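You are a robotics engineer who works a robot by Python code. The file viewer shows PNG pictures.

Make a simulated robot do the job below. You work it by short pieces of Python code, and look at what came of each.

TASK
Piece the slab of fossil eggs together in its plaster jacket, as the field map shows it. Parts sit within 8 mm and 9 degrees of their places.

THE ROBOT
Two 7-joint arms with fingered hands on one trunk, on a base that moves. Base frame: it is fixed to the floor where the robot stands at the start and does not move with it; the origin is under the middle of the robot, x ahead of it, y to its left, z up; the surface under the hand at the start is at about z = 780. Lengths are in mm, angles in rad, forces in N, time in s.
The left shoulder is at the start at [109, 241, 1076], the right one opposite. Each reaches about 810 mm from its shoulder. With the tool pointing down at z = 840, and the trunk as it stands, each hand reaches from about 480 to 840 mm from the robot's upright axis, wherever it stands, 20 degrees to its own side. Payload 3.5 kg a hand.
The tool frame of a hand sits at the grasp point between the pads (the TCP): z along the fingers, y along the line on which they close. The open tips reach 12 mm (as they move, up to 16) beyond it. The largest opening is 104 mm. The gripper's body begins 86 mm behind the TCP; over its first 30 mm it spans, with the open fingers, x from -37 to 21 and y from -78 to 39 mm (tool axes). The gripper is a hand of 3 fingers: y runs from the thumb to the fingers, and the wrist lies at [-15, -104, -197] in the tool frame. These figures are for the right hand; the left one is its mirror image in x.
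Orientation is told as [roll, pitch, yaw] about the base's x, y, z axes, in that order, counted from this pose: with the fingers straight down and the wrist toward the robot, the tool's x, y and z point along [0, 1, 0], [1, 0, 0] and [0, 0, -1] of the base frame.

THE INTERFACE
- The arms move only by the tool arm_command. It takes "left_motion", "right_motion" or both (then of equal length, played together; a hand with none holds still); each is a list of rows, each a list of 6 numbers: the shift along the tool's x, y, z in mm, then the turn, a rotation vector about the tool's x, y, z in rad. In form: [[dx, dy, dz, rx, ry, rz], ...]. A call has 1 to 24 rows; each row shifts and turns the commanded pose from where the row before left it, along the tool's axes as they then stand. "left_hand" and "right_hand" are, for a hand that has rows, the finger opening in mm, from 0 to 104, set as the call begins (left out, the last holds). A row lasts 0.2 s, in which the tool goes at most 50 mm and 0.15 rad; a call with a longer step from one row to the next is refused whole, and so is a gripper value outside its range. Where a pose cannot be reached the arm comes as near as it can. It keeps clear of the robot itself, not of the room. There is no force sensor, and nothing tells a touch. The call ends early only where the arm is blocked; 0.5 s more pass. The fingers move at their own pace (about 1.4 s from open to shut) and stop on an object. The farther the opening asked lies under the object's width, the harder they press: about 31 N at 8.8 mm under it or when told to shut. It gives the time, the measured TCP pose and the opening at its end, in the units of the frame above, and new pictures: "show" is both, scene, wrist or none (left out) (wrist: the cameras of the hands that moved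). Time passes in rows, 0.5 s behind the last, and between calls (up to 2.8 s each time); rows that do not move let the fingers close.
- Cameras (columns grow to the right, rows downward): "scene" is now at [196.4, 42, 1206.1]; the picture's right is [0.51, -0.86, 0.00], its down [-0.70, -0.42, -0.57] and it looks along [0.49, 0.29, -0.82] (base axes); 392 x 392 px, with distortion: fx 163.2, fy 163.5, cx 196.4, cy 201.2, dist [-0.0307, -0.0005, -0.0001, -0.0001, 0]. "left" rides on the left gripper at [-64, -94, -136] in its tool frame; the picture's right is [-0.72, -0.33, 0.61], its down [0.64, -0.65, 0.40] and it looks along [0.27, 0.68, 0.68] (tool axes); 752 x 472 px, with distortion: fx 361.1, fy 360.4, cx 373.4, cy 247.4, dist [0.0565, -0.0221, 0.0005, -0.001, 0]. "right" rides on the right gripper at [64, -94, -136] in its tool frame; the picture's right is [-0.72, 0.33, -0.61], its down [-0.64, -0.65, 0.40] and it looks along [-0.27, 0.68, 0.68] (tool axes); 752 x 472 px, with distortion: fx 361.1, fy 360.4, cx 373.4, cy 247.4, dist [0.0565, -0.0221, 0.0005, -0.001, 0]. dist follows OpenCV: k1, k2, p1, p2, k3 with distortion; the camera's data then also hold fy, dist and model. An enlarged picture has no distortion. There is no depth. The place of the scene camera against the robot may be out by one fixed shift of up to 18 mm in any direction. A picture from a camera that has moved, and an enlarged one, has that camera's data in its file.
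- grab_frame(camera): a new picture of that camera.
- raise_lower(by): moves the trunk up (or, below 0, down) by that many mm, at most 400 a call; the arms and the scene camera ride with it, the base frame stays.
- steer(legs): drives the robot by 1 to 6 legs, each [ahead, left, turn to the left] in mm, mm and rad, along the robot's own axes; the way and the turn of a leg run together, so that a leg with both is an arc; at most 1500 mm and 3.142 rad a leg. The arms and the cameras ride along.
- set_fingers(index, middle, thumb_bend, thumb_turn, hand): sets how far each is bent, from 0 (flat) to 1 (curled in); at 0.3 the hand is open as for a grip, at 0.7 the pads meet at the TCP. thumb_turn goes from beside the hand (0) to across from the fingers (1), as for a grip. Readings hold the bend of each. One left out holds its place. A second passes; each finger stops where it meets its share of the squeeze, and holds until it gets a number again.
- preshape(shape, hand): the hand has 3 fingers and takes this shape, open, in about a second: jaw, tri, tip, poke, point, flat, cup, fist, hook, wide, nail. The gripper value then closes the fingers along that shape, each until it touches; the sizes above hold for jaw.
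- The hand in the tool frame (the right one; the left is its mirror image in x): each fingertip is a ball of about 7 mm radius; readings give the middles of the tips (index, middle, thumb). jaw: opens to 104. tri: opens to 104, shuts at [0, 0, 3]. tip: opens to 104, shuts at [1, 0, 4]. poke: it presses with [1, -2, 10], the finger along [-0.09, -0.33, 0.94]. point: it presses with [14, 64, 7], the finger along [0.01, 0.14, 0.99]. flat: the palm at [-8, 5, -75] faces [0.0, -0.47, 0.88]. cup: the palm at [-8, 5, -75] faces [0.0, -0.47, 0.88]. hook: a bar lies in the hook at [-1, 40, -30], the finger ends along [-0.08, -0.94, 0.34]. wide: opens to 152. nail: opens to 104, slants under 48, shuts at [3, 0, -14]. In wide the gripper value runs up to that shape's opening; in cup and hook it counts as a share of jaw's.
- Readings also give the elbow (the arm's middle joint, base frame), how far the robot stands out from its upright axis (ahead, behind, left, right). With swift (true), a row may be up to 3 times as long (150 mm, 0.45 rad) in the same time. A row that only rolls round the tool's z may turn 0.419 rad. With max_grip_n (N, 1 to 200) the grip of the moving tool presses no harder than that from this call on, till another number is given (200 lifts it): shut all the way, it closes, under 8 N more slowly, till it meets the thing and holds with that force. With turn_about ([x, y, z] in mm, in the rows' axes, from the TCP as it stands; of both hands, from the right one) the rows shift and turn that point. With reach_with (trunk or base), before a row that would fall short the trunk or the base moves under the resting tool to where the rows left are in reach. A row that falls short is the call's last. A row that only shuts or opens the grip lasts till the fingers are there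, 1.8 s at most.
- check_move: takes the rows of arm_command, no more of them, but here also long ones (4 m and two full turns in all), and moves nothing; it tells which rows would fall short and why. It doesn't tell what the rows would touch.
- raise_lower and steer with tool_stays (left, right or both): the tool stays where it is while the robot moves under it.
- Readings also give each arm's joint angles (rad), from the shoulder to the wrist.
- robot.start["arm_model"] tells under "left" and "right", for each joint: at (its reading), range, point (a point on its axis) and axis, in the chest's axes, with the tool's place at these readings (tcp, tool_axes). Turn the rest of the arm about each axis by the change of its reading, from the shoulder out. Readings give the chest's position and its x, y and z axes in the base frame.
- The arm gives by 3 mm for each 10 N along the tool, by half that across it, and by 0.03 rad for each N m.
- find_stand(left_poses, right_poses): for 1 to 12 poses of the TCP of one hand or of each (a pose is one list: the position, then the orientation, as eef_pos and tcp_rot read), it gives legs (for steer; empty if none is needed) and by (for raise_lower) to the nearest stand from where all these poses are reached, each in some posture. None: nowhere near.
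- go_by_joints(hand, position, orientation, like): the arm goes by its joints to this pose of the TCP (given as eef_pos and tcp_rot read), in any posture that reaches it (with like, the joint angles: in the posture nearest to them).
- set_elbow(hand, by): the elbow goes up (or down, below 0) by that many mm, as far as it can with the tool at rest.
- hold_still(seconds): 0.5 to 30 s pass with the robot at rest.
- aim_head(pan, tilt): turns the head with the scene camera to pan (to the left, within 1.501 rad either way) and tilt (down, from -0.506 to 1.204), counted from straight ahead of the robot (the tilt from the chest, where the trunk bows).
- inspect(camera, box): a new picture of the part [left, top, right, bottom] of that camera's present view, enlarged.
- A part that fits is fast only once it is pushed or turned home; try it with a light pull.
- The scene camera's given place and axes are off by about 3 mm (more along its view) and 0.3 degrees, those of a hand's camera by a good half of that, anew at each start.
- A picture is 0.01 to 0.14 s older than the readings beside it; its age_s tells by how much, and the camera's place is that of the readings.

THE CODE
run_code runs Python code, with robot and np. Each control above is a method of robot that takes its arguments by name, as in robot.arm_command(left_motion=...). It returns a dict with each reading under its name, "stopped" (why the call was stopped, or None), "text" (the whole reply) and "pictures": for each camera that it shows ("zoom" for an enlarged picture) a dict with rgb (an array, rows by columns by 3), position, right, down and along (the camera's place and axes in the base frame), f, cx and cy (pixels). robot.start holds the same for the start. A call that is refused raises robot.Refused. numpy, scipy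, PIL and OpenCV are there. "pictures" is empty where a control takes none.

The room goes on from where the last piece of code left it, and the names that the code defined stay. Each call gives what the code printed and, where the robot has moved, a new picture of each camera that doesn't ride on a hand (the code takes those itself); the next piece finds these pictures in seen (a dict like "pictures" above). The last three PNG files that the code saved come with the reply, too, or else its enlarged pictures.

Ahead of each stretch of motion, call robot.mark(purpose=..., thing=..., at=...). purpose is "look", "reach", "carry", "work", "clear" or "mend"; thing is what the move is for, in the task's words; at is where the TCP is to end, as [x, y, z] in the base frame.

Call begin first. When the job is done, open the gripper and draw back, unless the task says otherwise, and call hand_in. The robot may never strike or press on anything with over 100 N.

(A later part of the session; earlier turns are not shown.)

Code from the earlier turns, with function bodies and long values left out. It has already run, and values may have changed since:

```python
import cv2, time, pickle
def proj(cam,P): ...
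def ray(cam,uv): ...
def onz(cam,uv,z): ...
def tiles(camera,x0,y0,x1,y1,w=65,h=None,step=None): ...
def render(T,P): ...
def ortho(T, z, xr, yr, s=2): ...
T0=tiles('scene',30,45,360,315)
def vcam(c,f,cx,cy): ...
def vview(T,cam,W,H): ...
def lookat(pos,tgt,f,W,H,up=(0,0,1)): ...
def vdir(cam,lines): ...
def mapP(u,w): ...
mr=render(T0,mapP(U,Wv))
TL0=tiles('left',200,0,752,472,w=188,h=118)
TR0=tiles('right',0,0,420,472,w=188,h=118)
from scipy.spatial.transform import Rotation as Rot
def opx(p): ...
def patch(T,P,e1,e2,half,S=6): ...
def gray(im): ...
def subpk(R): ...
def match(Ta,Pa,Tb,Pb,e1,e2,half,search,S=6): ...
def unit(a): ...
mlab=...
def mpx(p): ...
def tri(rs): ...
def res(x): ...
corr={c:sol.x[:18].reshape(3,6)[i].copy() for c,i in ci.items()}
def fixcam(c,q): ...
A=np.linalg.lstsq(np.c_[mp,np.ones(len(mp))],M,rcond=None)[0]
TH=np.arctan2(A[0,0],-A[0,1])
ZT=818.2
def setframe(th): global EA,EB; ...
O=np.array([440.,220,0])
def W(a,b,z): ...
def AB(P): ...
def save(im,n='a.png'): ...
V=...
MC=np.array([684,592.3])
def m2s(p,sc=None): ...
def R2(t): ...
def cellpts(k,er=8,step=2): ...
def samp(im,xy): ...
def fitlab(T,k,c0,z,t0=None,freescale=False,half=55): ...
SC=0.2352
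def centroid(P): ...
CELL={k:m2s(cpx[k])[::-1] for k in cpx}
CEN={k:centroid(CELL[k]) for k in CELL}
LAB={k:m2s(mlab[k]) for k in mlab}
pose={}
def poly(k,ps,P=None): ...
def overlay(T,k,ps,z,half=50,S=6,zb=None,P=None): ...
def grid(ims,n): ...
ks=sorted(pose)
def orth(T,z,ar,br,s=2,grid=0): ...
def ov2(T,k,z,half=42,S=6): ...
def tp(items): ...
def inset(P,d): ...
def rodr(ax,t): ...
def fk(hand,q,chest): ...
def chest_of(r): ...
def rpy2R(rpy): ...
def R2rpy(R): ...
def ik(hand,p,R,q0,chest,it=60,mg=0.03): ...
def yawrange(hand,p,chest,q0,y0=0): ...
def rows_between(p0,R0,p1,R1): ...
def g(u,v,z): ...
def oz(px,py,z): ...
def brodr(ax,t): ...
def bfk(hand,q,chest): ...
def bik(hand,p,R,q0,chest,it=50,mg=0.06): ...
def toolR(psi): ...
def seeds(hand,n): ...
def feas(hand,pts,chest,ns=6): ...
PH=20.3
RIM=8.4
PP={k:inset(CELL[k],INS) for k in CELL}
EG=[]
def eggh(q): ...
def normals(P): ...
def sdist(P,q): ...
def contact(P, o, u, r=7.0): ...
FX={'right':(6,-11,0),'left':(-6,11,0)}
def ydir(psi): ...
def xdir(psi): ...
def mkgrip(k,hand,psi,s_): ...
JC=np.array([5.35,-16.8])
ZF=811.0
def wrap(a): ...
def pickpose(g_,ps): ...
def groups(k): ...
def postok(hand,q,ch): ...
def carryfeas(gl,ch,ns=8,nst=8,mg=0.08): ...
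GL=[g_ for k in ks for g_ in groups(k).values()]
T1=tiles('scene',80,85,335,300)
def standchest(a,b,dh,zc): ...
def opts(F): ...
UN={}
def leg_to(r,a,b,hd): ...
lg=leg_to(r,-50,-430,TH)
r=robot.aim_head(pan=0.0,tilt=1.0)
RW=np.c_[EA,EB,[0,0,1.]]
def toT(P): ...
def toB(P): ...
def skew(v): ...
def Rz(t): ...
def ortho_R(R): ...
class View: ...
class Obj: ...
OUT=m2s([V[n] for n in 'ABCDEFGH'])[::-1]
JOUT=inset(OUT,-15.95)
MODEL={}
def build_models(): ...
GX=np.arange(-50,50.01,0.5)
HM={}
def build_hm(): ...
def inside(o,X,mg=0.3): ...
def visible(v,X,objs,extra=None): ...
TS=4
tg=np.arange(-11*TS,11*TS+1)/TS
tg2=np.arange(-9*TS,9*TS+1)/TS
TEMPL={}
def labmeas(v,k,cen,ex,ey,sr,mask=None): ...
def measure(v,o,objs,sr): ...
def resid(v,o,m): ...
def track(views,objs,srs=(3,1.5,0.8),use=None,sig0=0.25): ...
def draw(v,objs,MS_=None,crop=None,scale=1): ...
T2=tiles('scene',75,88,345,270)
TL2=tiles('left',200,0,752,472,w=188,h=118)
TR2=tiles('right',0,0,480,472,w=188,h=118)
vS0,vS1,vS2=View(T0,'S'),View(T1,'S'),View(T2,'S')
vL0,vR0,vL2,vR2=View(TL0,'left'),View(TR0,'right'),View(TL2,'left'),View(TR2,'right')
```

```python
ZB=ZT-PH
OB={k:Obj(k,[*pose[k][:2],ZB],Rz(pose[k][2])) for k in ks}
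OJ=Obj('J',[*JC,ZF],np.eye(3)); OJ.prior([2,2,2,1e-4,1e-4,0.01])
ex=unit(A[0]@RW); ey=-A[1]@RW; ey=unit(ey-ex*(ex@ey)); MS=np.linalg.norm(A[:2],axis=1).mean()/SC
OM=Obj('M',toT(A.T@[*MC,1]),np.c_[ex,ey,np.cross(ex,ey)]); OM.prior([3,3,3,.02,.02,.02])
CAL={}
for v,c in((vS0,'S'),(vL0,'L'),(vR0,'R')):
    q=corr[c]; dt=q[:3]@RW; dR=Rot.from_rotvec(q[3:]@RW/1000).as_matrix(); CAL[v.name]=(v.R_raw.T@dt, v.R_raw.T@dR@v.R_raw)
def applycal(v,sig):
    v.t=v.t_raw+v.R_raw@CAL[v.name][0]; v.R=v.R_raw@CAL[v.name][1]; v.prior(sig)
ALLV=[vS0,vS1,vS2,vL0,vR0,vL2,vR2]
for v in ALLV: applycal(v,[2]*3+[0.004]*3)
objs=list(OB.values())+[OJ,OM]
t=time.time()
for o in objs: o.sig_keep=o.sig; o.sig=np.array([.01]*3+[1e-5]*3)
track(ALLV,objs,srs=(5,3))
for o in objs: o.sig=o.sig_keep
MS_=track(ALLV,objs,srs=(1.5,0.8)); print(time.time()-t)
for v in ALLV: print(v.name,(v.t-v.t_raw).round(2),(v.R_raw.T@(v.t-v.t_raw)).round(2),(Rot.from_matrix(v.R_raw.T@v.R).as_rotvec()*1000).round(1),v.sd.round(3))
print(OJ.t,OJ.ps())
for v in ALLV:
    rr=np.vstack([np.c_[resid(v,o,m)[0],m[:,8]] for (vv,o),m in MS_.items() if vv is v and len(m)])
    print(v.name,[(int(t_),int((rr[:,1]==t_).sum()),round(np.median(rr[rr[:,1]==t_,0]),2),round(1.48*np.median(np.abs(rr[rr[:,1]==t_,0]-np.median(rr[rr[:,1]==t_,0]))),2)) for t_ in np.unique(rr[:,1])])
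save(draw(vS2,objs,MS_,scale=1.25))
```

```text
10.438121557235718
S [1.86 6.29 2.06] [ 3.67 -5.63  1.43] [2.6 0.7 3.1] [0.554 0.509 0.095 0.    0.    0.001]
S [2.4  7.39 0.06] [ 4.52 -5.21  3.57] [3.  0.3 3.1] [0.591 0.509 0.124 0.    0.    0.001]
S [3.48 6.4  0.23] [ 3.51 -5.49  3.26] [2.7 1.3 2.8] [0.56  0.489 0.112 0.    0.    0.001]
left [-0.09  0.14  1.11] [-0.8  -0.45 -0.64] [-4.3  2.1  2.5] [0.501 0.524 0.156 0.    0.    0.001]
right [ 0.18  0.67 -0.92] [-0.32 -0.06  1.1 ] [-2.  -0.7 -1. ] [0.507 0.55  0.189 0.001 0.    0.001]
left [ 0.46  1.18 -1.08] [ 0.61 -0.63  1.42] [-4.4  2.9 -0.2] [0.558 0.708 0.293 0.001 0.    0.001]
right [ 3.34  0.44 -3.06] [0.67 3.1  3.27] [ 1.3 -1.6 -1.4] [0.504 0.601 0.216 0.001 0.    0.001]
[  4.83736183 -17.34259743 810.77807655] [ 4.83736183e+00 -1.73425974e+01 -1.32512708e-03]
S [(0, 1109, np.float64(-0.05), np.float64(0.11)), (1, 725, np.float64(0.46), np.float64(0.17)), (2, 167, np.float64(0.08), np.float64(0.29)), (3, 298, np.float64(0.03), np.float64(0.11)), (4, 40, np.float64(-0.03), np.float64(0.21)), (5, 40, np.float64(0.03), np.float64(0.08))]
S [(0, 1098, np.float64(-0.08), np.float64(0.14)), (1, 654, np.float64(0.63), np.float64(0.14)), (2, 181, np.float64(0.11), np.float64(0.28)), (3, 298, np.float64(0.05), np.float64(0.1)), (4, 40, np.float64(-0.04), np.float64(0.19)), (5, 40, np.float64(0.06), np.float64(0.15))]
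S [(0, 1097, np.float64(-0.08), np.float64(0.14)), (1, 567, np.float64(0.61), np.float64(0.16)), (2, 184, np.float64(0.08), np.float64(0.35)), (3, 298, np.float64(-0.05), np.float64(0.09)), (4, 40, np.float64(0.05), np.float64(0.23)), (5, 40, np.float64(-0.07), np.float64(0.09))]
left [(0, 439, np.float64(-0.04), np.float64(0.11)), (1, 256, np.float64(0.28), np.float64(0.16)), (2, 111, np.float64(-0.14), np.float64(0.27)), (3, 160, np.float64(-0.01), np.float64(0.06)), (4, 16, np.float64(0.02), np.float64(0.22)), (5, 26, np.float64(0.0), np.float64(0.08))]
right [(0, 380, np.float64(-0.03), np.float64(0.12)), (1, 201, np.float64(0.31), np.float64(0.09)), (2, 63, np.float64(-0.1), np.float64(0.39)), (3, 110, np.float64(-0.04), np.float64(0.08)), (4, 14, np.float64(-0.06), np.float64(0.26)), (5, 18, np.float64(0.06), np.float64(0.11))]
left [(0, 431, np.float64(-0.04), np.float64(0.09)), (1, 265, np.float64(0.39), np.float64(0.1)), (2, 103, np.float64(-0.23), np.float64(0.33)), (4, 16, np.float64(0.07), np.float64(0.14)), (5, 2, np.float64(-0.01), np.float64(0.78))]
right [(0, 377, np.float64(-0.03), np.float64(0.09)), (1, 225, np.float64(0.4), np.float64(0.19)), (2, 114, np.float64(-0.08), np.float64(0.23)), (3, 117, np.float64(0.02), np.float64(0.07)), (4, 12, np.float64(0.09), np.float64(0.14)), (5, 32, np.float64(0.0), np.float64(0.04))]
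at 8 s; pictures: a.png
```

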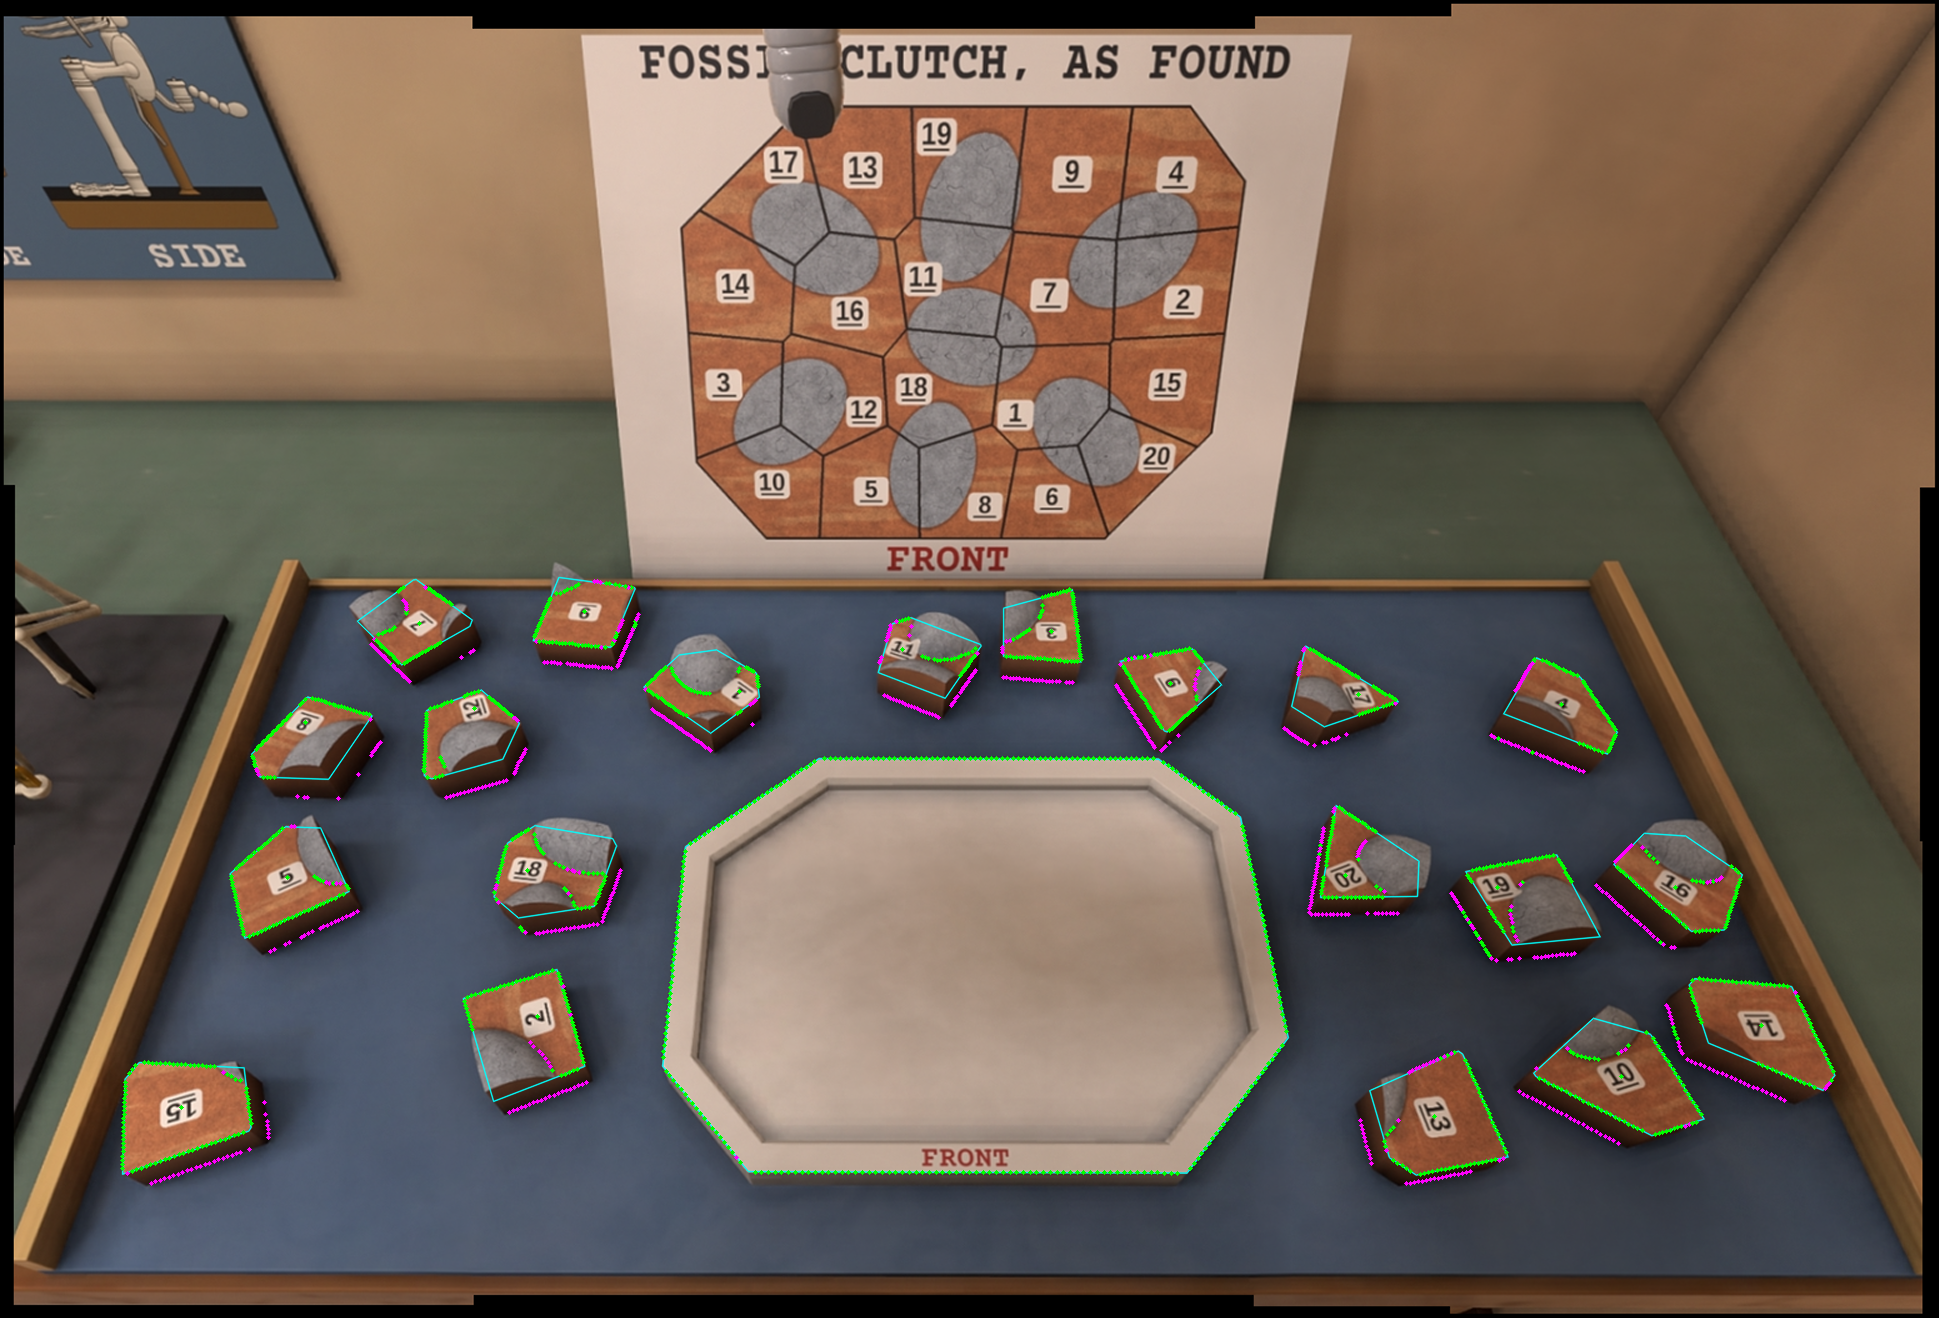

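```python
PH=20.0; ZB=ZT-PH; INS=0.3; PP={k:inset(CELL[k],INS) for k in CELL}
for k in ks: OB[k].t[2]=ZB; OB[k].prior([3,3,0.05,1e-4,1e-4,0.1])
LAB0={k:LAB[k].copy() for k in ks}; LOFF={k:np.zeros(2) for k in ks}
build_models(); build_hm()
def tune():
    for k in ks:
        M=MODEL[k]; M[M[:,9]==1,:3]-=M[M[:,9]==1,6:9]*0.3
tune()
MS_=track(ALLV,objs,srs=(1.0,0.8))
for k in ks:
    o=OB[k]; rows=[]
    for v in ALLV:
        m=MS_[v,o]
        if not len(m): continue
        r,g_,X_=resid(v,o,m); gl=g_@o.R; rows.append(np.c_[m[:,:3],gl[:,:2],r,m[:,8]])
    rows=np.vstack(rows); N,E,L=normals(PP[k]); txt=''
    top=rows[rows[:,6]==0]; ei=np.argmax(((top[:,None,:2]+CEN[k]-PP[k])*N).sum(-1),1)
    for i in range(len(N)):
        s_=ei==i
        if s_.sum()>8: txt+=' %+.2f'%np.median(-top[s_,5]/(top[s_,3:5]@N[i]))
    l=rows[rows[:,6]==4]; d=-np.linalg.lstsq(l[:,3:5],l[:,5],rcond=None)[0]; LOFF[k]=d
    print(k,'edges',txt,'label',d.round(2), o.ps().round(2))
# jacket's inner wall: brightness profiles across each side
ims=[]
for v in (vS2,vL0,vR0):
    for z_ in (OJ.t[2]+0.0,):
        im=v.top(z_,(-150,160),(-130,100),5).copy()
        for d,col in((0,(0,255,255)),):
            q=OJ.w(np.c_[inset(OUT,-d),np.zeros(8)]); cv2.polylines(im,[np.round(np.c_[(q[:,0]+150)*5,(100-q[:,1])*5]*16).astype(np.int32)],True,col,1,cv2.LINE_AA,4)
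        ims.append(im)
save(ims[0])
```

```text
1 edges  +0.14 -0.08 -0.09 -0.01 +0.08 label [0.08 0.02] [-141.98  149.08    2.43]
2 edges  -0.01 -0.02 +0.03 +0.08 label [ 0.34 -0.08] [-212.52  -65.14    1.91]
3 edges  +0.01 +0.05 +0.03 +0.08 label [ 0.16 -0.15] [ 58.22 195.01   3.13]
4 edges  -0.02 +0.10 -0.08 +0.13 +0.04 label [ 0.39 -0.3 ] [352.15 135.41  -0.62]
5 edges  +0.16 +0.10 +0.02 label [0.5 0.1] [-350.72   20.37    0.53]
6 edges  +0.07 +0.15 +0.05 +0.11 label [ 0.32 -0.04] [130.2  152.14  -1.22]
7 edges  -0.00 -0.20 +0.12 +0.02 label [ 0.12 -0.24] [-324.14  200.49    2.43]
8 edges  +0.04 -0.09 +0.10 +0.05 label [0.1  0.02] [-362.37  109.42    2.81]
9 edges  +0.03 +0.04 +0.04 +0.18 label [ 0.24 -0.33] [-221.17  207.76    3.03]
10 edges  +0.05 +0.04 +0.02 +0.25 label [0.14 0.18] [ 3.061e+02 -8.623e+01  2.800e-01]
11 edges  +0.08 +0.14 +0.43 label [ 0.11 -0.06] [-13.   173.1   -0.39]
12 edges  +0.09 -0.11 +0.04 +0.08 label [ 0.15 -0.02] [-275.07  114.43    1.98]
13 edges  +0.26 -0.03 +0.08 +0.04 +0.17 label [ 0.2  -0.25] [ 214.18 -105.83   -1.44]
14 edges  +0.11 -0.01 +0.09 +0.02 +0.26 label [ 0.1  -0.02] [382.68 -61.35   3.14]
15 edges  -0.00 +0.01 +0.23 -0.02 +0.03 label [ 0.33 -0.26] [-364.66 -103.07   -2.82]
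16 edges  +0.01 -0.02 -0.06 +0.09 -0.00 label [ 0.16 -0.06] [377.08  20.91  -0.78]
17 edges  +0.02 -0.01 +0.04 label [ 0.28 -0.27] [223.22 146.18  -1.46]
18 edges  -0.05 +0.08 +0.17 +0.13 +0.17 label [ 0.35 -0.1 ] [-2.123e+02  2.498e+01 -1.100e-01]
19 edges  -0.01 +0.04 +0.04 label [ 0.38 -0.38] [2.953e+02 7.630e+00 2.000e-01]
20 edges  -0.03 -0.06 +0.03 label [ 0.01 -0.16] [214.46  30.34  -2.76]
at 8 s; pictures: a.png
```

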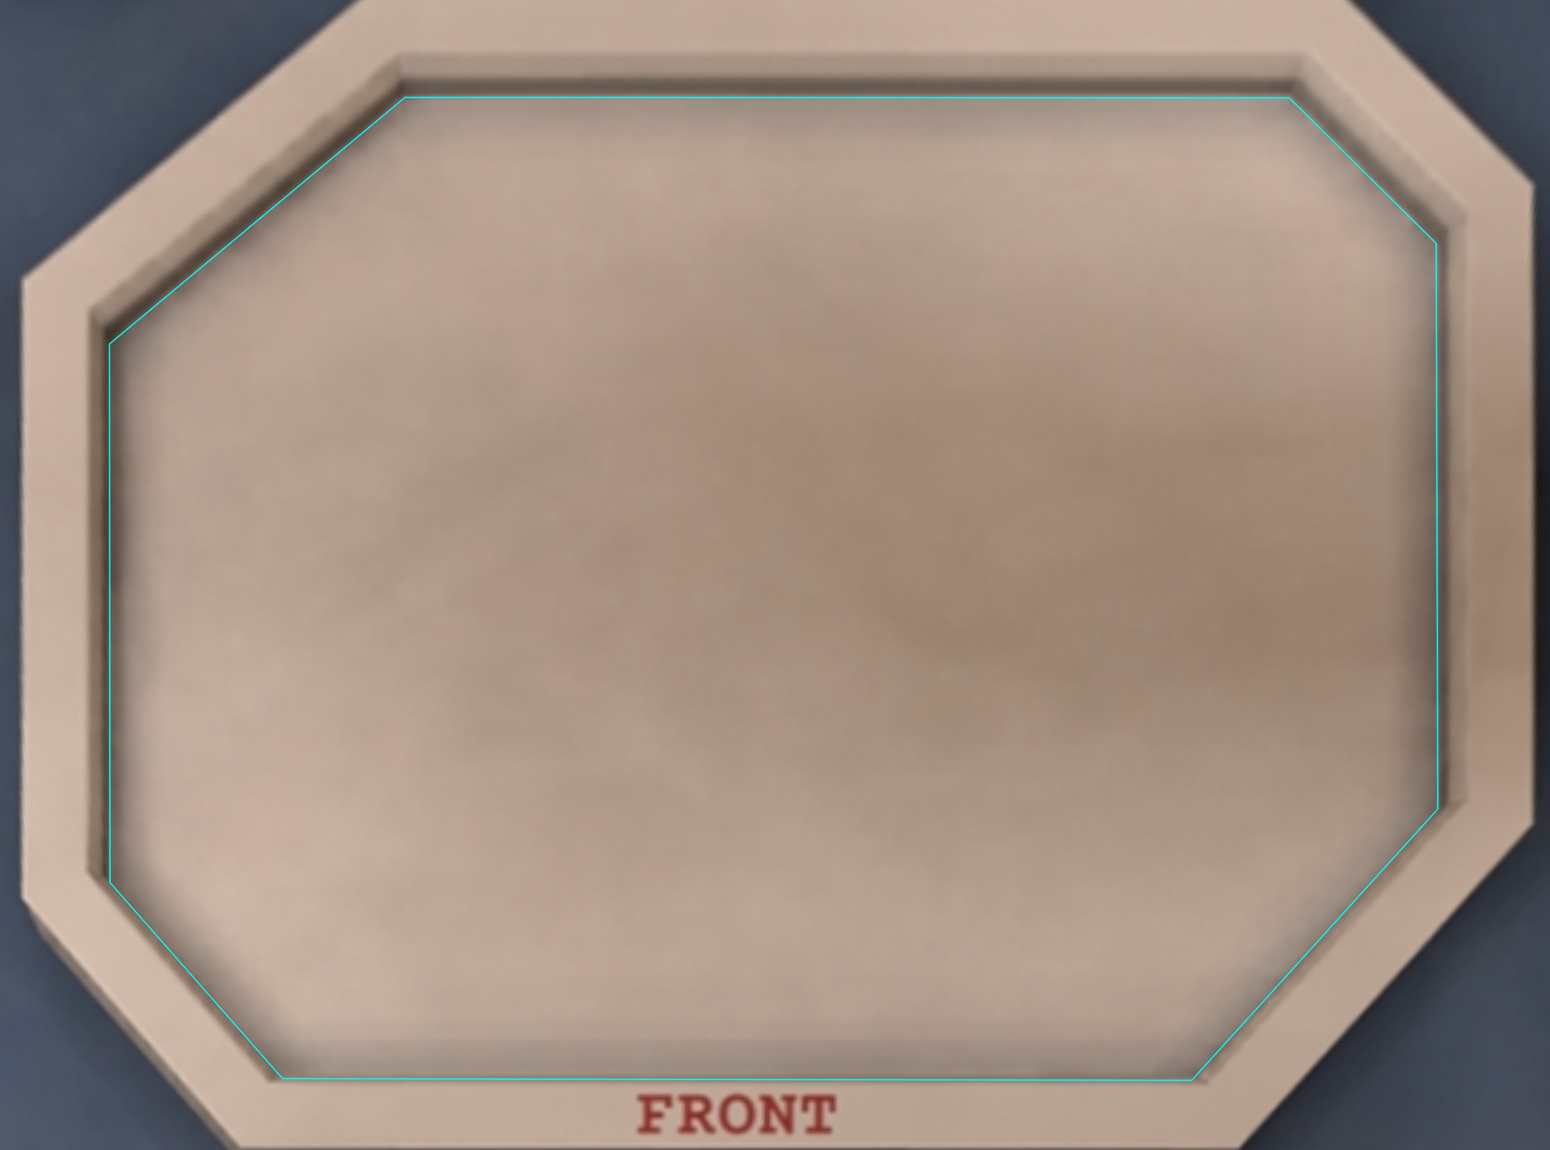

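```python
for k in ks: LAB[k]=LAB0[k]+LOFF[k]
EG=[(c+np.array([0.22,-0.12]),e1,e2) for c,e1,e2 in EG]
build_models(); build_hm(); tune()
MS_=track(ALLV,objs,srs=(0.8,))
pose={k:OB[k].ps() for k in ks}; JC=OJ.t[:2].copy(); ZF=OJ.t[2]
from scipy.ndimage import grey_dilation
# height that a fingertip ball's middle needs over each piece (slab axes)
FG=np.arange(-65,65.01,1.0); RB=8.3
g1=np.arange(-8,9); d2=g1[:,None]**2+g1[None]**2; stru=np.where(d2<=RB**2,np.sqrt(np.clip(RB**2-d2,0,None))-0.3,-1e3)
NEED={}
for k in ks:
    q=np.stack(np.meshgrid(FG,FG,indexing='ij'),-1)+CEN[k]; NEED[k]=grey_dilation(np.where(sdist(PP[k],q)<0.5,PH+eggh(q),-1e3),structure=stru)
def need(k,q):
    ij=np.clip(np.round(q-CEN[k]+65).astype(int),0,130); return NEED[k][ij[...,0],ij[...,1]]
CDEP=3.5
G={}
for k in ks:
    G[k]=[]
    for hand in FX:
        for psi in np.radians(np.arange(-180,180,3)):
            for s_ in np.arange(-16,16.1,1.0):
                g_=mkgrip(k,hand,psi,s_)
                if g_ and np.abs(g_['dev']).max()<=15 and g_['mg']>=2 and g_['w']<80: G[k].append(g_)
FF=np.maximum(UN[-50,-430],0); FEAS={}
for g_,f in zip(GL,FF.T):
    key=(g_['k'],g_['hand'],int(np.round(np.degrees(g_['psi'])/30))%12); FEAS[key]=f
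TAB={}
for k in ks:
    gl=G[k]; u=np.array([ydir(g_['psi']) for g_ in gl]); B=np.array([g_['balls'] for g_ in gl]); sg=np.array([1,1,-1.])[None,:,None]
    def sweep(os_): return np.concatenate([B+sg*u[:,None]*o_ for o_ in os_],1)
    Q=sweep((0,2,4)); drop=np.stack([np.zeros(len(gl)) if j==k else np.clip(need(j,Q).max(1)-(PH-CDEP),0,None) for j in ks],1)
    Q=(sweep((0,3,6))-CEN[k])@R2(pose[k][2]).T+pose[k][:2]
    conf=np.stack([np.zeros(len(gl),bool) if j==k else sdist(poly(j,pose[j],PP[j]),Q).min(1)<8.5 for j in ks],1)
    wall=(Q[...,0].max(1)>419.2-8.5)|(Q[...,0].min(1)<-407.5+8.5)|(sdist(JOUT+JC,Q).min(1)<8.5)
    cst=[]
    for g_ in gl:
        f=FEAS.get((k,g_['hand'],int(np.round(np.degrees(g_['psi'])/30))%12)); y=abs(np.degrees(wrap(g_['psi']+pose[k][2]))); y2=abs(np.degrees(g_['psi']))
        kin=50 if f is None or f.max()==0 else (1.5 if (f>0).sum()<2 else 0)+max(0,max(y,y2)-115)/20
        com=abs(g_['s']+FX[g_['hand']][0]/2+FX[g_['hand']][1]/2)
        cst.append(kin+np.abs(g_['dev']).max()/4+max(0,7-g_['mg'])*0.6+max(0,com-3)*0.15)
    TAB[k]=(np.array(cst)+100*wall,drop,conf)
NB={k:{} for k in ks}
for k in ks:
    N,E,L=normals(CELL[k])
    for i in range(len(N)):
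        q=CELL[k][i]+E[i]*L[i]/2+N[i]*0.5
        for j in ks:
            if j!=k and sdist(CELL[j],q)<0: NB[k][j]=N[i]
DIRS=np.array([[np.cos(t_),np.sin(t_)] for t_ in np.radians(np.arange(0,360,3))])
from functools import lru_cache
REL={k:[j for j in ks if TAB[k][1][:,j-1].max()>0 or j in NB[k] or TAB[k][2][:,j-1].any()] for k in ks}
@lru_cache(None)
def stepcost(k,placed):
    cst,drop,conf=TAB[k]; pl=[j-1 for j in placed]; lo=[j-1 for j in REL[k] if j not in placed]
    d=drop[:,pl].max(1) if pl else np.zeros(len(cst)); c=cst+100*conf[:,lo].any(1)+np.minimum(d,12)/8+np.clip(d-12,0,None)*1.0+np.clip(d-16,0,None)*2
    i=int(np.argmin(c)); nn=[NB[k][j] for j in placed if j in NB[k]]
    op=(-DIRS@np.array(nn).T).min(1).max() if nn else 1
    return c[i]+max(0,0.45-op)*10,i,d[i],op
def total(order):
    tot=0; S_=set()
    for n_,k in enumerate(order):
        tot+=stepcost(k,tuple(j for j in REL[k] if j in S_))[0]; S_.add(k)
    return tot
def anneal(seed,N=25000):
    rg=np.random.default_rng(seed); o=list(rg.permutation(ks)); c=total(o); best=(c,o)
    for it in range(N):
        T_=6*(0.02**(it/N)); o2=list(o); o2.insert(rg.integers(20),o2.pop(rg.integers(20))); c2=total(o2)
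        if c2<c or rg.random()<np.exp((c-c2)/T_): o,c=o2,c2; best=min(best,(c,o))
    return best
def showorder(order):
    S_=set()
    for k in order:
        c,i,d,op=stepcost(k,tuple(j for j in REL[k] if j in S_)); g_=G[k][i]; S_.add(k)
        print('%2d %-5s psi %4.0f pick %4.0f s %3.0f dev %s mg %.0f w %.0f drop %.0f open %.2f cost %.1f'%(k,g_['hand'],np.degrees(g_['psi']),np.degrees(wrap(g_['psi']+pose[k][2])),g_['s'],g_['dev'].round(0),g_['mg'],g_['w'],d,op,c))
t=time.time(); sols=sorted(anneal(s_) for s_ in range(6)); print(time.time()-t)
for c,o in sols: print(round(c,1),[int(x) for x in o])
showorder(sols[0][1])
```

```text
10.769243001937866
79.5 [6, 20, 1, 14, 17, 13, 16, 11, 7, 15, 18, 8, 9, 12, 5, 19, 10, 3, 2, 4]
79.5 [6, 20, 1, 14, 17, 13, 16, 11, 7, 18, 8, 12, 5, 10, 15, 3, 9, 2, 19, 4]
79.5 [14, 17, 13, 6, 20, 16, 11, 1, 18, 7, 8, 12, 5, 9, 10, 19, 3, 15, 2, 4]
80.2 [6, 14, 17, 3, 13, 16, 20, 1, 11, 18, 8, 5, 7, 9, 19, 10, 12, 15, 2, 4]
80.2 [14, 3, 6, 17, 13, 16, 20, 11, 1, 7, 18, 8, 9, 5, 19, 10, 12, 15, 2, 4]
80.2 [14, 20, 6, 17, 1, 13, 16, 11, 18, 3, 7, 8, 5, 9, 10, 19, 12, 15, 2, 4]
 6 right psi    3 pick  -67 s   6 dev [ 2.  2. -3.] mg 7 w 46 drop 0 open 1.00 cost 2.6
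20 right psi -129 pick   73 s   0 dev [-3. -3.  0.] mg 9 w 46 drop 0 open 1.00 cost 1.5
 1 right psi  -90 pick   49 s  12 dev [ 4.  4. -4.] mg 7 w 55 drop 0 open 0.91 cost 2.3
14 right psi  -18 pick  162 s   0 dev [-10. -10.  13.] mg 15 w 45 drop 0 open 1.00 cost 5.6
17 right psi   39 pick  -44 s   0 dev [1. 1. 1.] mg 11 w 46 drop 0 open 1.00 cost 0.3
13 right psi   -3 pick  -85 s   0 dev [ 3.  3. -2.] mg 9 w 52 drop 0 open 1.00 cost 0.8
16 right psi  -87 pick -132 s   3 dev [ 6.  6. -8.] mg 8 w 53 drop 12 open 0.70 cost 4.3
11 right psi   -6 pick  -28 s   0 dev [1. 1. 2.] mg 14 w 48 drop 0 open 0.89 cost 0.4
 7 left  psi  -93 pick   46 s   4 dev [ 7.  7. -5.] mg 10 w 53 drop 15 open 0.65 cost 6.5
15 left  psi   -9 pick -171 s  -5 dev [ 12.  12. -12.] mg 9 w 46 drop 12 open 0.59 cost 7.3
18 right psi   90 pick   83 s   5 dev [ 4.  4. -4.] mg 7 w 55 drop 12 open 0.32 cost 3.8
 8 left  psi  -93 pick   68 s  -5 dev [-4. -4.  5.] mg 13 w 47 drop 12 open 0.52 cost 2.7
 9 left  psi  -93 pick   81 s  -5 dev [ 1.  1. -1.] mg 15 w 49 drop 0 open 0.86 cost 0.3
12 left  psi  -90 pick   23 s   1 dev [ 4.  4. -3.] mg 6 w 52 drop 12 open 0.43 cost 3.3
 5 left  psi -168 pick -137 s  -1 dev [-12. -12.  12.] mg 9 w 52 drop 12 open 0.55 cost 7.1
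19 right psi   90 pick  101 s   0 dev [ 3.  3. -4.] mg 11 w 49 drop 12 open 0.05 cost 6.5
10 right psi   15 pick   31 s   6 dev [  5.   5. -15.] mg 7 w 53 drop 0 open 0.86 cost 3.8
 3 right psi   96 pick  -84 s -16 dev [-6. -6. -9.] mg 2 w 46 drop 14 open 0.19 cost 14.8
 2 right psi    3 pick  112 s   0 dev [ 3.  3. -0.] mg 17 w 45 drop 12 open 0.71 cost 2.1
 4 right psi   84 pick   48 s   3 dev [4. 4. 6.] mg 6 w 57 drop 12 open 0.65 cost 3.3
at 8 s; pictures: none, as the robot has not moved
```

```python
def TR(psi): return np.array([[-np.cos(psi),-np.sin(psi),0],[-np.sin(psi),np.cos(psi),0],[0,0,-1.]]).T   # tool axes in the table frame
def pose6(p,R): return [float(x) for x in np.r_[toB(p),R2rpy(RW@R)]]
print(np.abs(RW@TR(0.3)-toolR(0.3)[0]).max())
t=time.time()
for g_,f in zip(GL,FF.T):
    k=g_['k']; ab,y=pickpose(g_,pose[k]); y=wrap(y)
    if f.max()==0 and max(abs(y),abs(g_['psi']))>2.0: continue
    if f.max()==0 and ((g_['hand']=='left' and ab[0]>100) or (g_['hand']=='right' and ab[0]<-230)): continue
    P=[pose6([*ab,822],TR(y)),pose6([*ab,875],TR(y)),pose6([*(g_['tcp']+JC),845],TR(g_['psi'])),pose6([*(g_['tcp']+JC),875],TR(g_['psi']))]
    r=robot.find_stand(**{g_['hand']+'_poses':P})
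    print(k,g_['hand'][0],round(np.degrees(g_['psi'])),round(np.degrees(y)),''.join('#' if x>0 else '.' for x in f),r.get('legs'),r.get('by'))
print(time.time()-t)
```

```text
0.0
1 r -90 49 ##... [] -200.0
1 l -177 -38 ##... [[75.0, -75.0, 0.0]] 0.0
1 l -90 49 #.... [[75.0, 0.0, 0.0]] 0.0
2 r -87 22 .#### [] 0.0
2 r 3 112 .###. [] -100.0
2 l -87 22 ...#. [[0.0, -150.0, 0.0]] 0.0
2 l 3 112 ###.. [] -100.0
3 r -171 9 ###.. [[75.0, 75.0, 0.0]] 0.0
3 r -93 87 ..... [[75.0, 0.0, 0.0]] -100.0
3 r 87 -93 #.... [[150.0, 75.0, 0.0]] 0.0
3 l -171 9 #.... [[150.0, -75.0, 0.0]] 0.0
3 l -93 87 ..... [[150.0, -225.0, 0.0]] 0.0
3 l 87 -93 ..... [[75.0, 0.0, 0.0], [0.0, 0.0, -0.262]] -100.0
4 r 3 -33 ##### [] 0.0
4 r 90 54 ####. [] -200.0
5 l -168 -137 ####. [[75.0, 0.0, 0.0]] 0.0
5 l -90 -59 .#### [] 0.0
5 l 12 43 ..### [] 100.0
5 l 90 121 .#### [] 0.0
6 r -177 113 ##... [[75.0, 0.0, 0.0]] -100.0
6 r 3 -67 ...#. [[75.0, 75.0, 0.0], [0.0, 0.0, 0.262]] 100.0
7 l -93 46 ####. [[75.0, 0.0, 0.0]] 0.0
8 l -171 -10 ####. [[75.0, 0.0, 0.0]] 0.0
8 l -93 68 ##### [] 0.0
8 l 87 -112 ..... [[75.0, 0.0, 0.0], [0.0, 0.0, -0.262]] 0.0
9 r -105 69 ..... [[150.0, 150.0, 0.0]] 0.0
9 r -93 81 ..... [[75.0, 75.0, 0.0], [0.0, 0.0, 0.262]] -100.0
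9 r 75 -111 ..... [[75.0, 300.0, 0.0], [0.0, 0.0, 0.262]] -100.0
9 r 87 -99 ..... [[75.0, 150.0, 0.0], [0.0, 0.0, 0.524]] -100.0
9 l -105 69 .##.. [[150.0, 0.0, 0.0]] 0.0
9 l -93 81 ##... [[150.0, 0.0, 0.0]] 0.0
9 l 75 -111 ..... [[75.0, 0.0, 0.0], [0.0, 0.0, -0.262]] -100.0
9 l 87 -99 ..... [[75.0, -75.0, 0.0], [0.0, 0.0, -0.262]] -100.0
10 r -168 -152 ####. [] -100.0
10 r -45 -29 ...## [[0.0, 75.0, 0.0]] 0.0
10 r -42 -26 ...## [[-75.0, 0.0, 0.0]] 0.0
10 r 12 28 ...## [] 0.0
10 r 135 151 ##### [] 0.0
10 r 138 154 ##### [] 0.0
11 r -90 -112 ..... [[150.0, 150.0, 0.0]] 0.0
11 r -18 -40 ###.. [] -200.0
11 r -6 -28 ####. [[75.0, 0.0, 0.0]] 0.0
11 r 90 68 ###.. [] -200.0
11 l -90 -112 ..... [[75.0, 0.0, 0.0], [0.0, 0.0, -0.262]] -100.0
11 l -18 -40 ####. [[75.0, -75.0, 0.0]] 0.0
11 l -6 -28 ####. [[75.0, 0.0, 0.0]] 0.0
11 l 90 68 ..... [[150.0, -150.0, 0.0]] 0.0
12 l -147 -34 #.### [] -100.0
12 l -90 23 ##### [] 0.0
12 l -24 89 ####. [] -100.0
12 l 90 -157 ##... [[150.0, 0.0, 0.0]] 0.0
12 l 156 -91 ####. [[75.0, 0.0, 0.0]] 0.0
13 r 177 95 ##... [[75.0, 75.0, 0.0]] -100.0
13 r -81 -163 ###.. [] -200.0
13 r -75 -157 ####. [] -200.0
13 r -3 -85 ..### [] 0.0
13 r 99 17 ...## [[0.0, 75.0, 0.0]] 0.0
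13 r 105 23 ...#. [[75.0, 150.0, 0.0]] 0.0
13 l -3 -85 .##.. [] -100.0
14 r -93 87 ..... [[0.0, 75.0, 0.0]] -100.0
14 r -18 162 ##### [] -100.0
14 r -15 165 ##### [] -100.0
14 r 87 -93 .#### [] 0.0
14 r 162 -18 ..#.. [[75.0, 75.0, 0.0]] 0.0
14 r 165 -15 ..#.. [[75.0, 75.0, 0.0]] 0.0
15 l -87 111 ..### [] 0.0
15 l -9 -171 ##### [] 0.0
15 l 93 -69 ..... [[75.0, -150.0, 0.0]] 0.0
16 r 171 126 ###.. [] -200.0
16 r -87 -132 ####. [] -100.0
16 r -18 -63 ##### [] 0.0
16 r -9 -54 .#### [] 0.0
16 r 48 3 ..### [] 0.0
16 r 93 48 .#### [] 0.0
16 r 162 117 ###.. [] -200.0
17 r 39 -44 ##### [] 0.0
17 r 45 -38 ##### [] 0.0
18 r -90 -97 ..... [[150.0, 150.0, 0.0]] 0.0
18 r 6 -1 .##.. [] -100.0
18 r 90 83 ####. [] -100.0
18 l -174 179 ###.. [[75.0, -75.0, 0.0]] 0.0
18 l -90 -97 ##### [] 0.0
18 l 6 -1 .###. [] 0.0
18 l 90 83 ..... [[0.0, -75.0, 0.0]] 0.0
19 r 177 -172 ###.. [[75.0, 0.0, 0.0]] -100.0
19 r -90 -79 ####. [[75.0, 0.0, 0.0]] 0.0
19 r -3 8 .#### [] 0.0
19 r 90 101 ##### [] -100.0
20 r -138 64 ##### [] 0.0
20 r -129 73 ##### [] 0.0
20 r 42 -116 ...## [] 0.0
20 r 51 -107 ...## [] 0.0
24.623745441436768
at 8 s; pictures: scene
```

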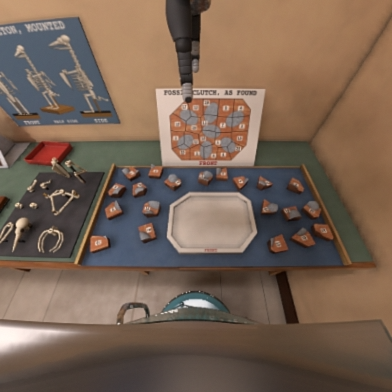

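```python
OPW=30
@lru_cache(None)
def stepcost(k,placed):
    cst,drop,conf=TAB[k]; pl=[j-1 for j in placed]; lo=[j-1 for j in REL[k] if j not in placed]
    d=drop[:,pl].max(1) if pl else np.zeros(len(cst)); c=cst+100*conf[:,lo].any(1)+np.minimum(d,12)/10+np.clip(d-12,0,None)*0.8+np.clip(d-16,0,None)*1.5
    i=int(np.argmin(c)); nn=[NB[k][j] for j in placed if j in NB[k]]
    op=(-DIRS@np.array(nn).T).min(1).max() if nn else 1
    return c[i]+max(0,0.5-op)*OPW,i,d[i],op
def total(order):
    tot=0; S_=set()
    for n_,k in enumerate(order):
        tot+=stepcost(k,tuple(j for j in REL[k] if j in S_))[0]
        if n_ and not any(j in S_ for j in NB[k]): tot+=SEEDC
        S_.add(k)
    return tot
for SEEDC in (0,5,20):
    sols=sorted(anneal(s_,40000) for s_ in range(6))
    for c,o in sols[:3]: print(round(c,1),[int(x) for x in o])
    showorder(sols[0][1])
```

```text
85.5 [6, 20, 1, 7, 15, 2, 4, 9, 11, 19, 13, 17, 16, 18, 8, 12, 5, 14, 10, 3]
85.6 [6, 20, 1, 7, 9, 11, 15, 2, 19, 13, 4, 17, 16, 18, 8, 12, 14, 5, 10, 3]
87.2 [14, 3, 17, 13, 16, 11, 12, 18, 8, 5, 6, 20, 1, 7, 15, 19, 9, 2, 4, 10]
 6 right psi    3 pick  -67 s   6 dev [ 2.  2. -3.] mg 7 w 46 drop 0 open 1.00 cost 2.6
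20 right psi -129 pick   73 s   0 dev [-3. -3.  0.] mg 9 w 46 drop 0 open 1.00 cost 1.5
 1 right psi  -90 pick   49 s  12 dev [ 4.  4. -4.] mg 7 w 55 drop 0 open 0.91 cost 2.3
 7 left  psi  -93 pick   46 s  -5 dev [ 7.  7. -5.] mg 8 w 55 drop 0 open 1.00 cost 1.7
15 left  psi   -9 pick -171 s  -5 dev [ 12.  12. -12.] mg 9 w 46 drop 12 open 0.59 cost 7.0
 2 right psi    3 pick  112 s   0 dev [ 3.  3. -0.] mg 17 w 45 drop 12 open 0.71 cost 1.8
 4 right psi   90 pick   54 s   8 dev [-2. -2.  0.] mg 7 w 56 drop 0 open 1.00 cost 0.8
 9 left  psi  -93 pick   81 s   6 dev [ 1.  1. -1.] mg 10 w 48 drop 12 open 0.69 cost 2.3
11 right psi   -6 pick  -28 s   0 dev [1. 1. 2.] mg 14 w 48 drop 0 open 0.95 cost 0.4
19 right psi   90 pick  101 s   0 dev [ 3.  3. -4.] mg 11 w 49 drop 12 open 0.69 cost 2.2
13 right psi   -3 pick  -85 s   0 dev [ 3.  3. -2.] mg 9 w 52 drop 0 open 0.91 cost 0.8
17 right psi   39 pick  -44 s   0 dev [1. 1. 1.] mg 11 w 46 drop 0 open 1.00 cost 0.3
16 right psi   96 pick   51 s   0 dev [-11. -11.   3.] mg 6 w 53 drop 12 open 0.48 cost 5.0
18 right psi   90 pick   83 s   5 dev [ 4.  4. -4.] mg 7 w 55 drop 12 open 0.32 cost 7.6
 8 left  psi  -93 pick   68 s  -5 dev [-4. -4.  5.] mg 13 w 47 drop 12 open 0.52 cost 2.4
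12 left  psi  -90 pick   23 s   1 dev [ 4.  4. -3.] mg 6 w 52 drop 12 open 0.79 cost 2.8
 5 left  psi -168 pick -137 s  -1 dev [-12. -12.  12.] mg 9 w 52 drop 12 open 0.55 cost 6.8
14 right psi  165 pick  -15 s  -3 dev [ 10.  10. -13.] mg 2 w 47 drop 13 open 0.55 cost 12.5
10 right psi   15 pick   31 s   6 dev [  5.   5. -15.] mg 7 w 53 drop 0 open 0.86 cost 3.8
 3 right psi   96 pick  -84 s -16 dev [-6. -6. -9.] mg 2 w 46 drop 14 open 0.19 cost 20.8
85.6 [6, 20, 1, 7, 11, 15, 2, 9, 19, 13, 17, 16, 18, 12, 8, 5, 14, 10, 3, 4]
87.2 [14, 3, 17, 13, 16, 11, 12, 18, 8, 5, 6, 10, 20, 19, 1, 7, 15, 2, 9, 4]
89.2 [20, 6, 1, 7, 15, 2, 4, 9, 11, 18, 8, 5, 12, 16, 19, 13, 10, 3, 14, 17]
 6 right psi    3 pick  -67 s   6 dev [ 2.  2. -3.] mg 7 w 46 drop 0 open 1.00 cost 2.6
20 right psi -129 pick   73 s   0 dev [-3. -3.  0.] mg 9 w 46 drop 0 open 1.00 cost 1.5
 1 right psi  -90 pick   49 s  12 dev [ 4.  4. -4.] mg 7 w 55 drop 0 open 0.91 cost 2.3
 7 left  psi  -93 pick   46 s  -5 dev [ 7.  7. -5.] mg 8 w 55 drop 0 open 1.00 cost 1.7
11 right psi   -6 pick  -28 s   0 dev [1. 1. 2.] mg 14 w 48 drop 0 open 1.00 cost 0.4
15 left  psi   -9 pick -171 s  -5 dev [ 12.  12. -12.] mg 9 w 46 drop 12 open 0.59 cost 7.0
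 2 right psi    3 pick  112 s   0 dev [ 3.  3. -0.] mg 17 w 45 drop 12 open 0.71 cost 1.8
 9 left  psi  -93 pick   81 s  -5 dev [ 1.  1. -1.] mg 15 w 49 drop 0 open 0.86 cost 0.3
19 right psi   90 pick  101 s   0 dev [ 3.  3. -4.] mg 11 w 49 drop 12 open 0.69 cost 2.2
13 right psi   -3 pick  -85 s   0 dev [ 3.  3. -2.] mg 9 w 52 drop 0 open 0.91 cost 0.8
17 right psi   39 pick  -44 s   0 dev [1. 1. 1.] mg 11 w 46 drop 0 open 1.00 cost 0.3
16 right psi   96 pick   51 s   0 dev [-11. -11.   3.] mg 6 w 53 drop 12 open 0.48 cost 5.0
18 right psi   90 pick   83 s   5 dev [ 4.  4. -4.] mg 7 w 55 drop 12 open 0.32 cost 7.6
12 left  psi  -90 pick   23 s   1 dev [ 4.  4. -3.] mg 6 w 52 drop 12 open 0.79 cost 2.8
 8 left  psi  -93 pick   68 s  -5 dev [-4. -4.  5.] mg 13 w 47 drop 12 open 0.52 cost 2.4
 5 left  psi -168 pick -137 s  -1 dev [-12. -12.  12.] mg 9 w 52 drop 12 open 0.55 cost 6.8
14 right psi  165 pick  -15 s  -3 dev [ 10.  10. -13.] mg 2 w 47 drop 13 open 0.55 cost 12.5
10 right psi   15 pick   31 s   6 dev [  5.   5. -15.] mg 7 w 53 drop 0 open 0.86 cost 3.8
 3 right psi   96 pick  -84 s -16 dev [-6. -6. -9.] mg 2 w 46 drop 14 open 0.19 cost 20.8
 4 right psi   84 pick   48 s   4 dev [4. 4. 6.] mg 7 w 57 drop 12 open 0.65 cost 2.9
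85.5 [6, 20, 1, 7, 15, 2, 4, 9, 11, 19, 13, 17, 16, 18, 8, 12, 14, 5, 10, 3]
85.6 [20, 6, 1, 7, 11, 15, 9, 19, 13, 17, 16, 18, 12, 14, 8, 2, 4, 5, 10, 3]
85.6 [6, 20, 1, 7, 9, 11, 19, 13, 17, 15, 2, 16, 18, 12, 8, 5, 14, 10, 4, 3]
 6 right psi    3 pick  -67 s   6 dev [ 2.  2. -3.] mg 7 w 46 drop 0 open 1.00 cost 2.6
20 right psi -129 pick   73 s   0 dev [-3. -3.  0.] mg 9 w 46 drop 0 open 1.00 cost 1.5
 1 right psi  -90 pick   49 s  12 dev [ 4.  4. -4.] mg 7 w 55 drop 0 open 0.91 cost 2.3
 7 left  psi  -93 pick   46 s  -5 dev [ 7.  7. -5.] mg 8 w 55 drop 0 open 1.00 cost 1.7
15 left  psi   -9 pick -171 s  -5 dev [ 12.  12. -12.] mg 9 w 46 drop 12 open 0.59 cost 7.0
 2 right psi    3 pick  112 s   0 dev [ 3.  3. -0.] mg 17 w 45 drop 12 open 0.71 cost 1.8
 4 right psi   90 pick   54 s   8 dev [-2. -2.  0.] mg 7 w 56 drop 0 open 1.00 cost 0.8
 9 left  psi  -93 pick   81 s   6 dev [ 1.  1. -1.] mg 10 w 48 drop 12 open 0.69 cost 2.3
11 right psi   -6 pick  -28 s   0 dev [1. 1. 2.] mg 14 w 48 drop 0 open 0.95 cost 0.4
19 right psi   90 pick  101 s   0 dev [ 3.  3. -4.] mg 11 w 49 drop 12 open 0.69 cost 2.2
13 right psi   -3 pick  -85 s   0 dev [ 3.  3. -2.] mg 9 w 52 drop 0 open 0.91 cost 0.8
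17 right psi   39 pick  -44 s   0 dev [1. 1. 1.] mg 11 w 46 drop 0 open 1.00 cost 0.3
16 right psi   96 pick   51 s   0 dev [-11. -11.   3.] mg 6 w 53 drop 12 open 0.48 cost 5.0
18 right psi   90 pick   83 s   5 dev [ 4.  4. -4.] mg 7 w 55 drop 12 open 0.32 cost 7.6
 8 left  psi  -93 pick   68 s  -5 dev [-4. -4.  5.] mg 13 w 47 drop 12 open 0.52 cost 2.4
12 left  psi  -90 pick   23 s   1 dev [ 4.  4. -3.] mg 6 w 52 drop 12 open 0.79 cost 2.8
14 right psi  165 pick  -15 s  -3 dev [ 10.  10. -13.] mg 2 w 47 drop 13 open 0.55 cost 12.5
 5 left  psi -168 pick -137 s  -1 dev [-12. -12.  12.] mg 9 w 52 drop 12 open 0.55 cost 6.8
10 right psi   15 pick   31 s   6 dev [  5.   5. -15.] mg 7 w 53 drop 0 open 0.86 cost 3.8
 3 right psi   96 pick  -84 s -16 dev [-6. -6. -9.] mg 2 w 46 drop 14 open 0.19 cost 20.8
at 8 s; pictures: none, as the robot has not moved
```

```python
def drawegg(v,o,hw=110,sc=2.2):
    c=v.pr(o.t+[0,0,20]); im=cv2.resize(cv2.getRectSubPix(v.img,(2*hw,2*hw),tuple(c.astype(float))),None,fx=sc,fy=sc,interpolation=cv2.INTER_CUBIC)
    P=PP[o.k]; q=np.vstack([np.linspace(P[i],P[(i+1)%len(P)],60) for i in range(len(P))]); X_=o.w(np.c_[q-CEN[o.k],PH+eggh(q)])
    u=(v.pr(X_)-c+hw)*sc-0.5; cv2.polylines(im,[np.round(u*16).astype(np.int32)],True,(0,255,255),1,cv2.LINE_AA,4); return im
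save(grid([drawegg(v,OB[k]) for v,k in((vL0,11),(vR0,11),(vR0,17),(vR0,4),(vL0,12),(vL0,3),(vL2,8),(vL2,18),(vR0,20))],3))
```

```text
at 8 s; pictures: a.png
```

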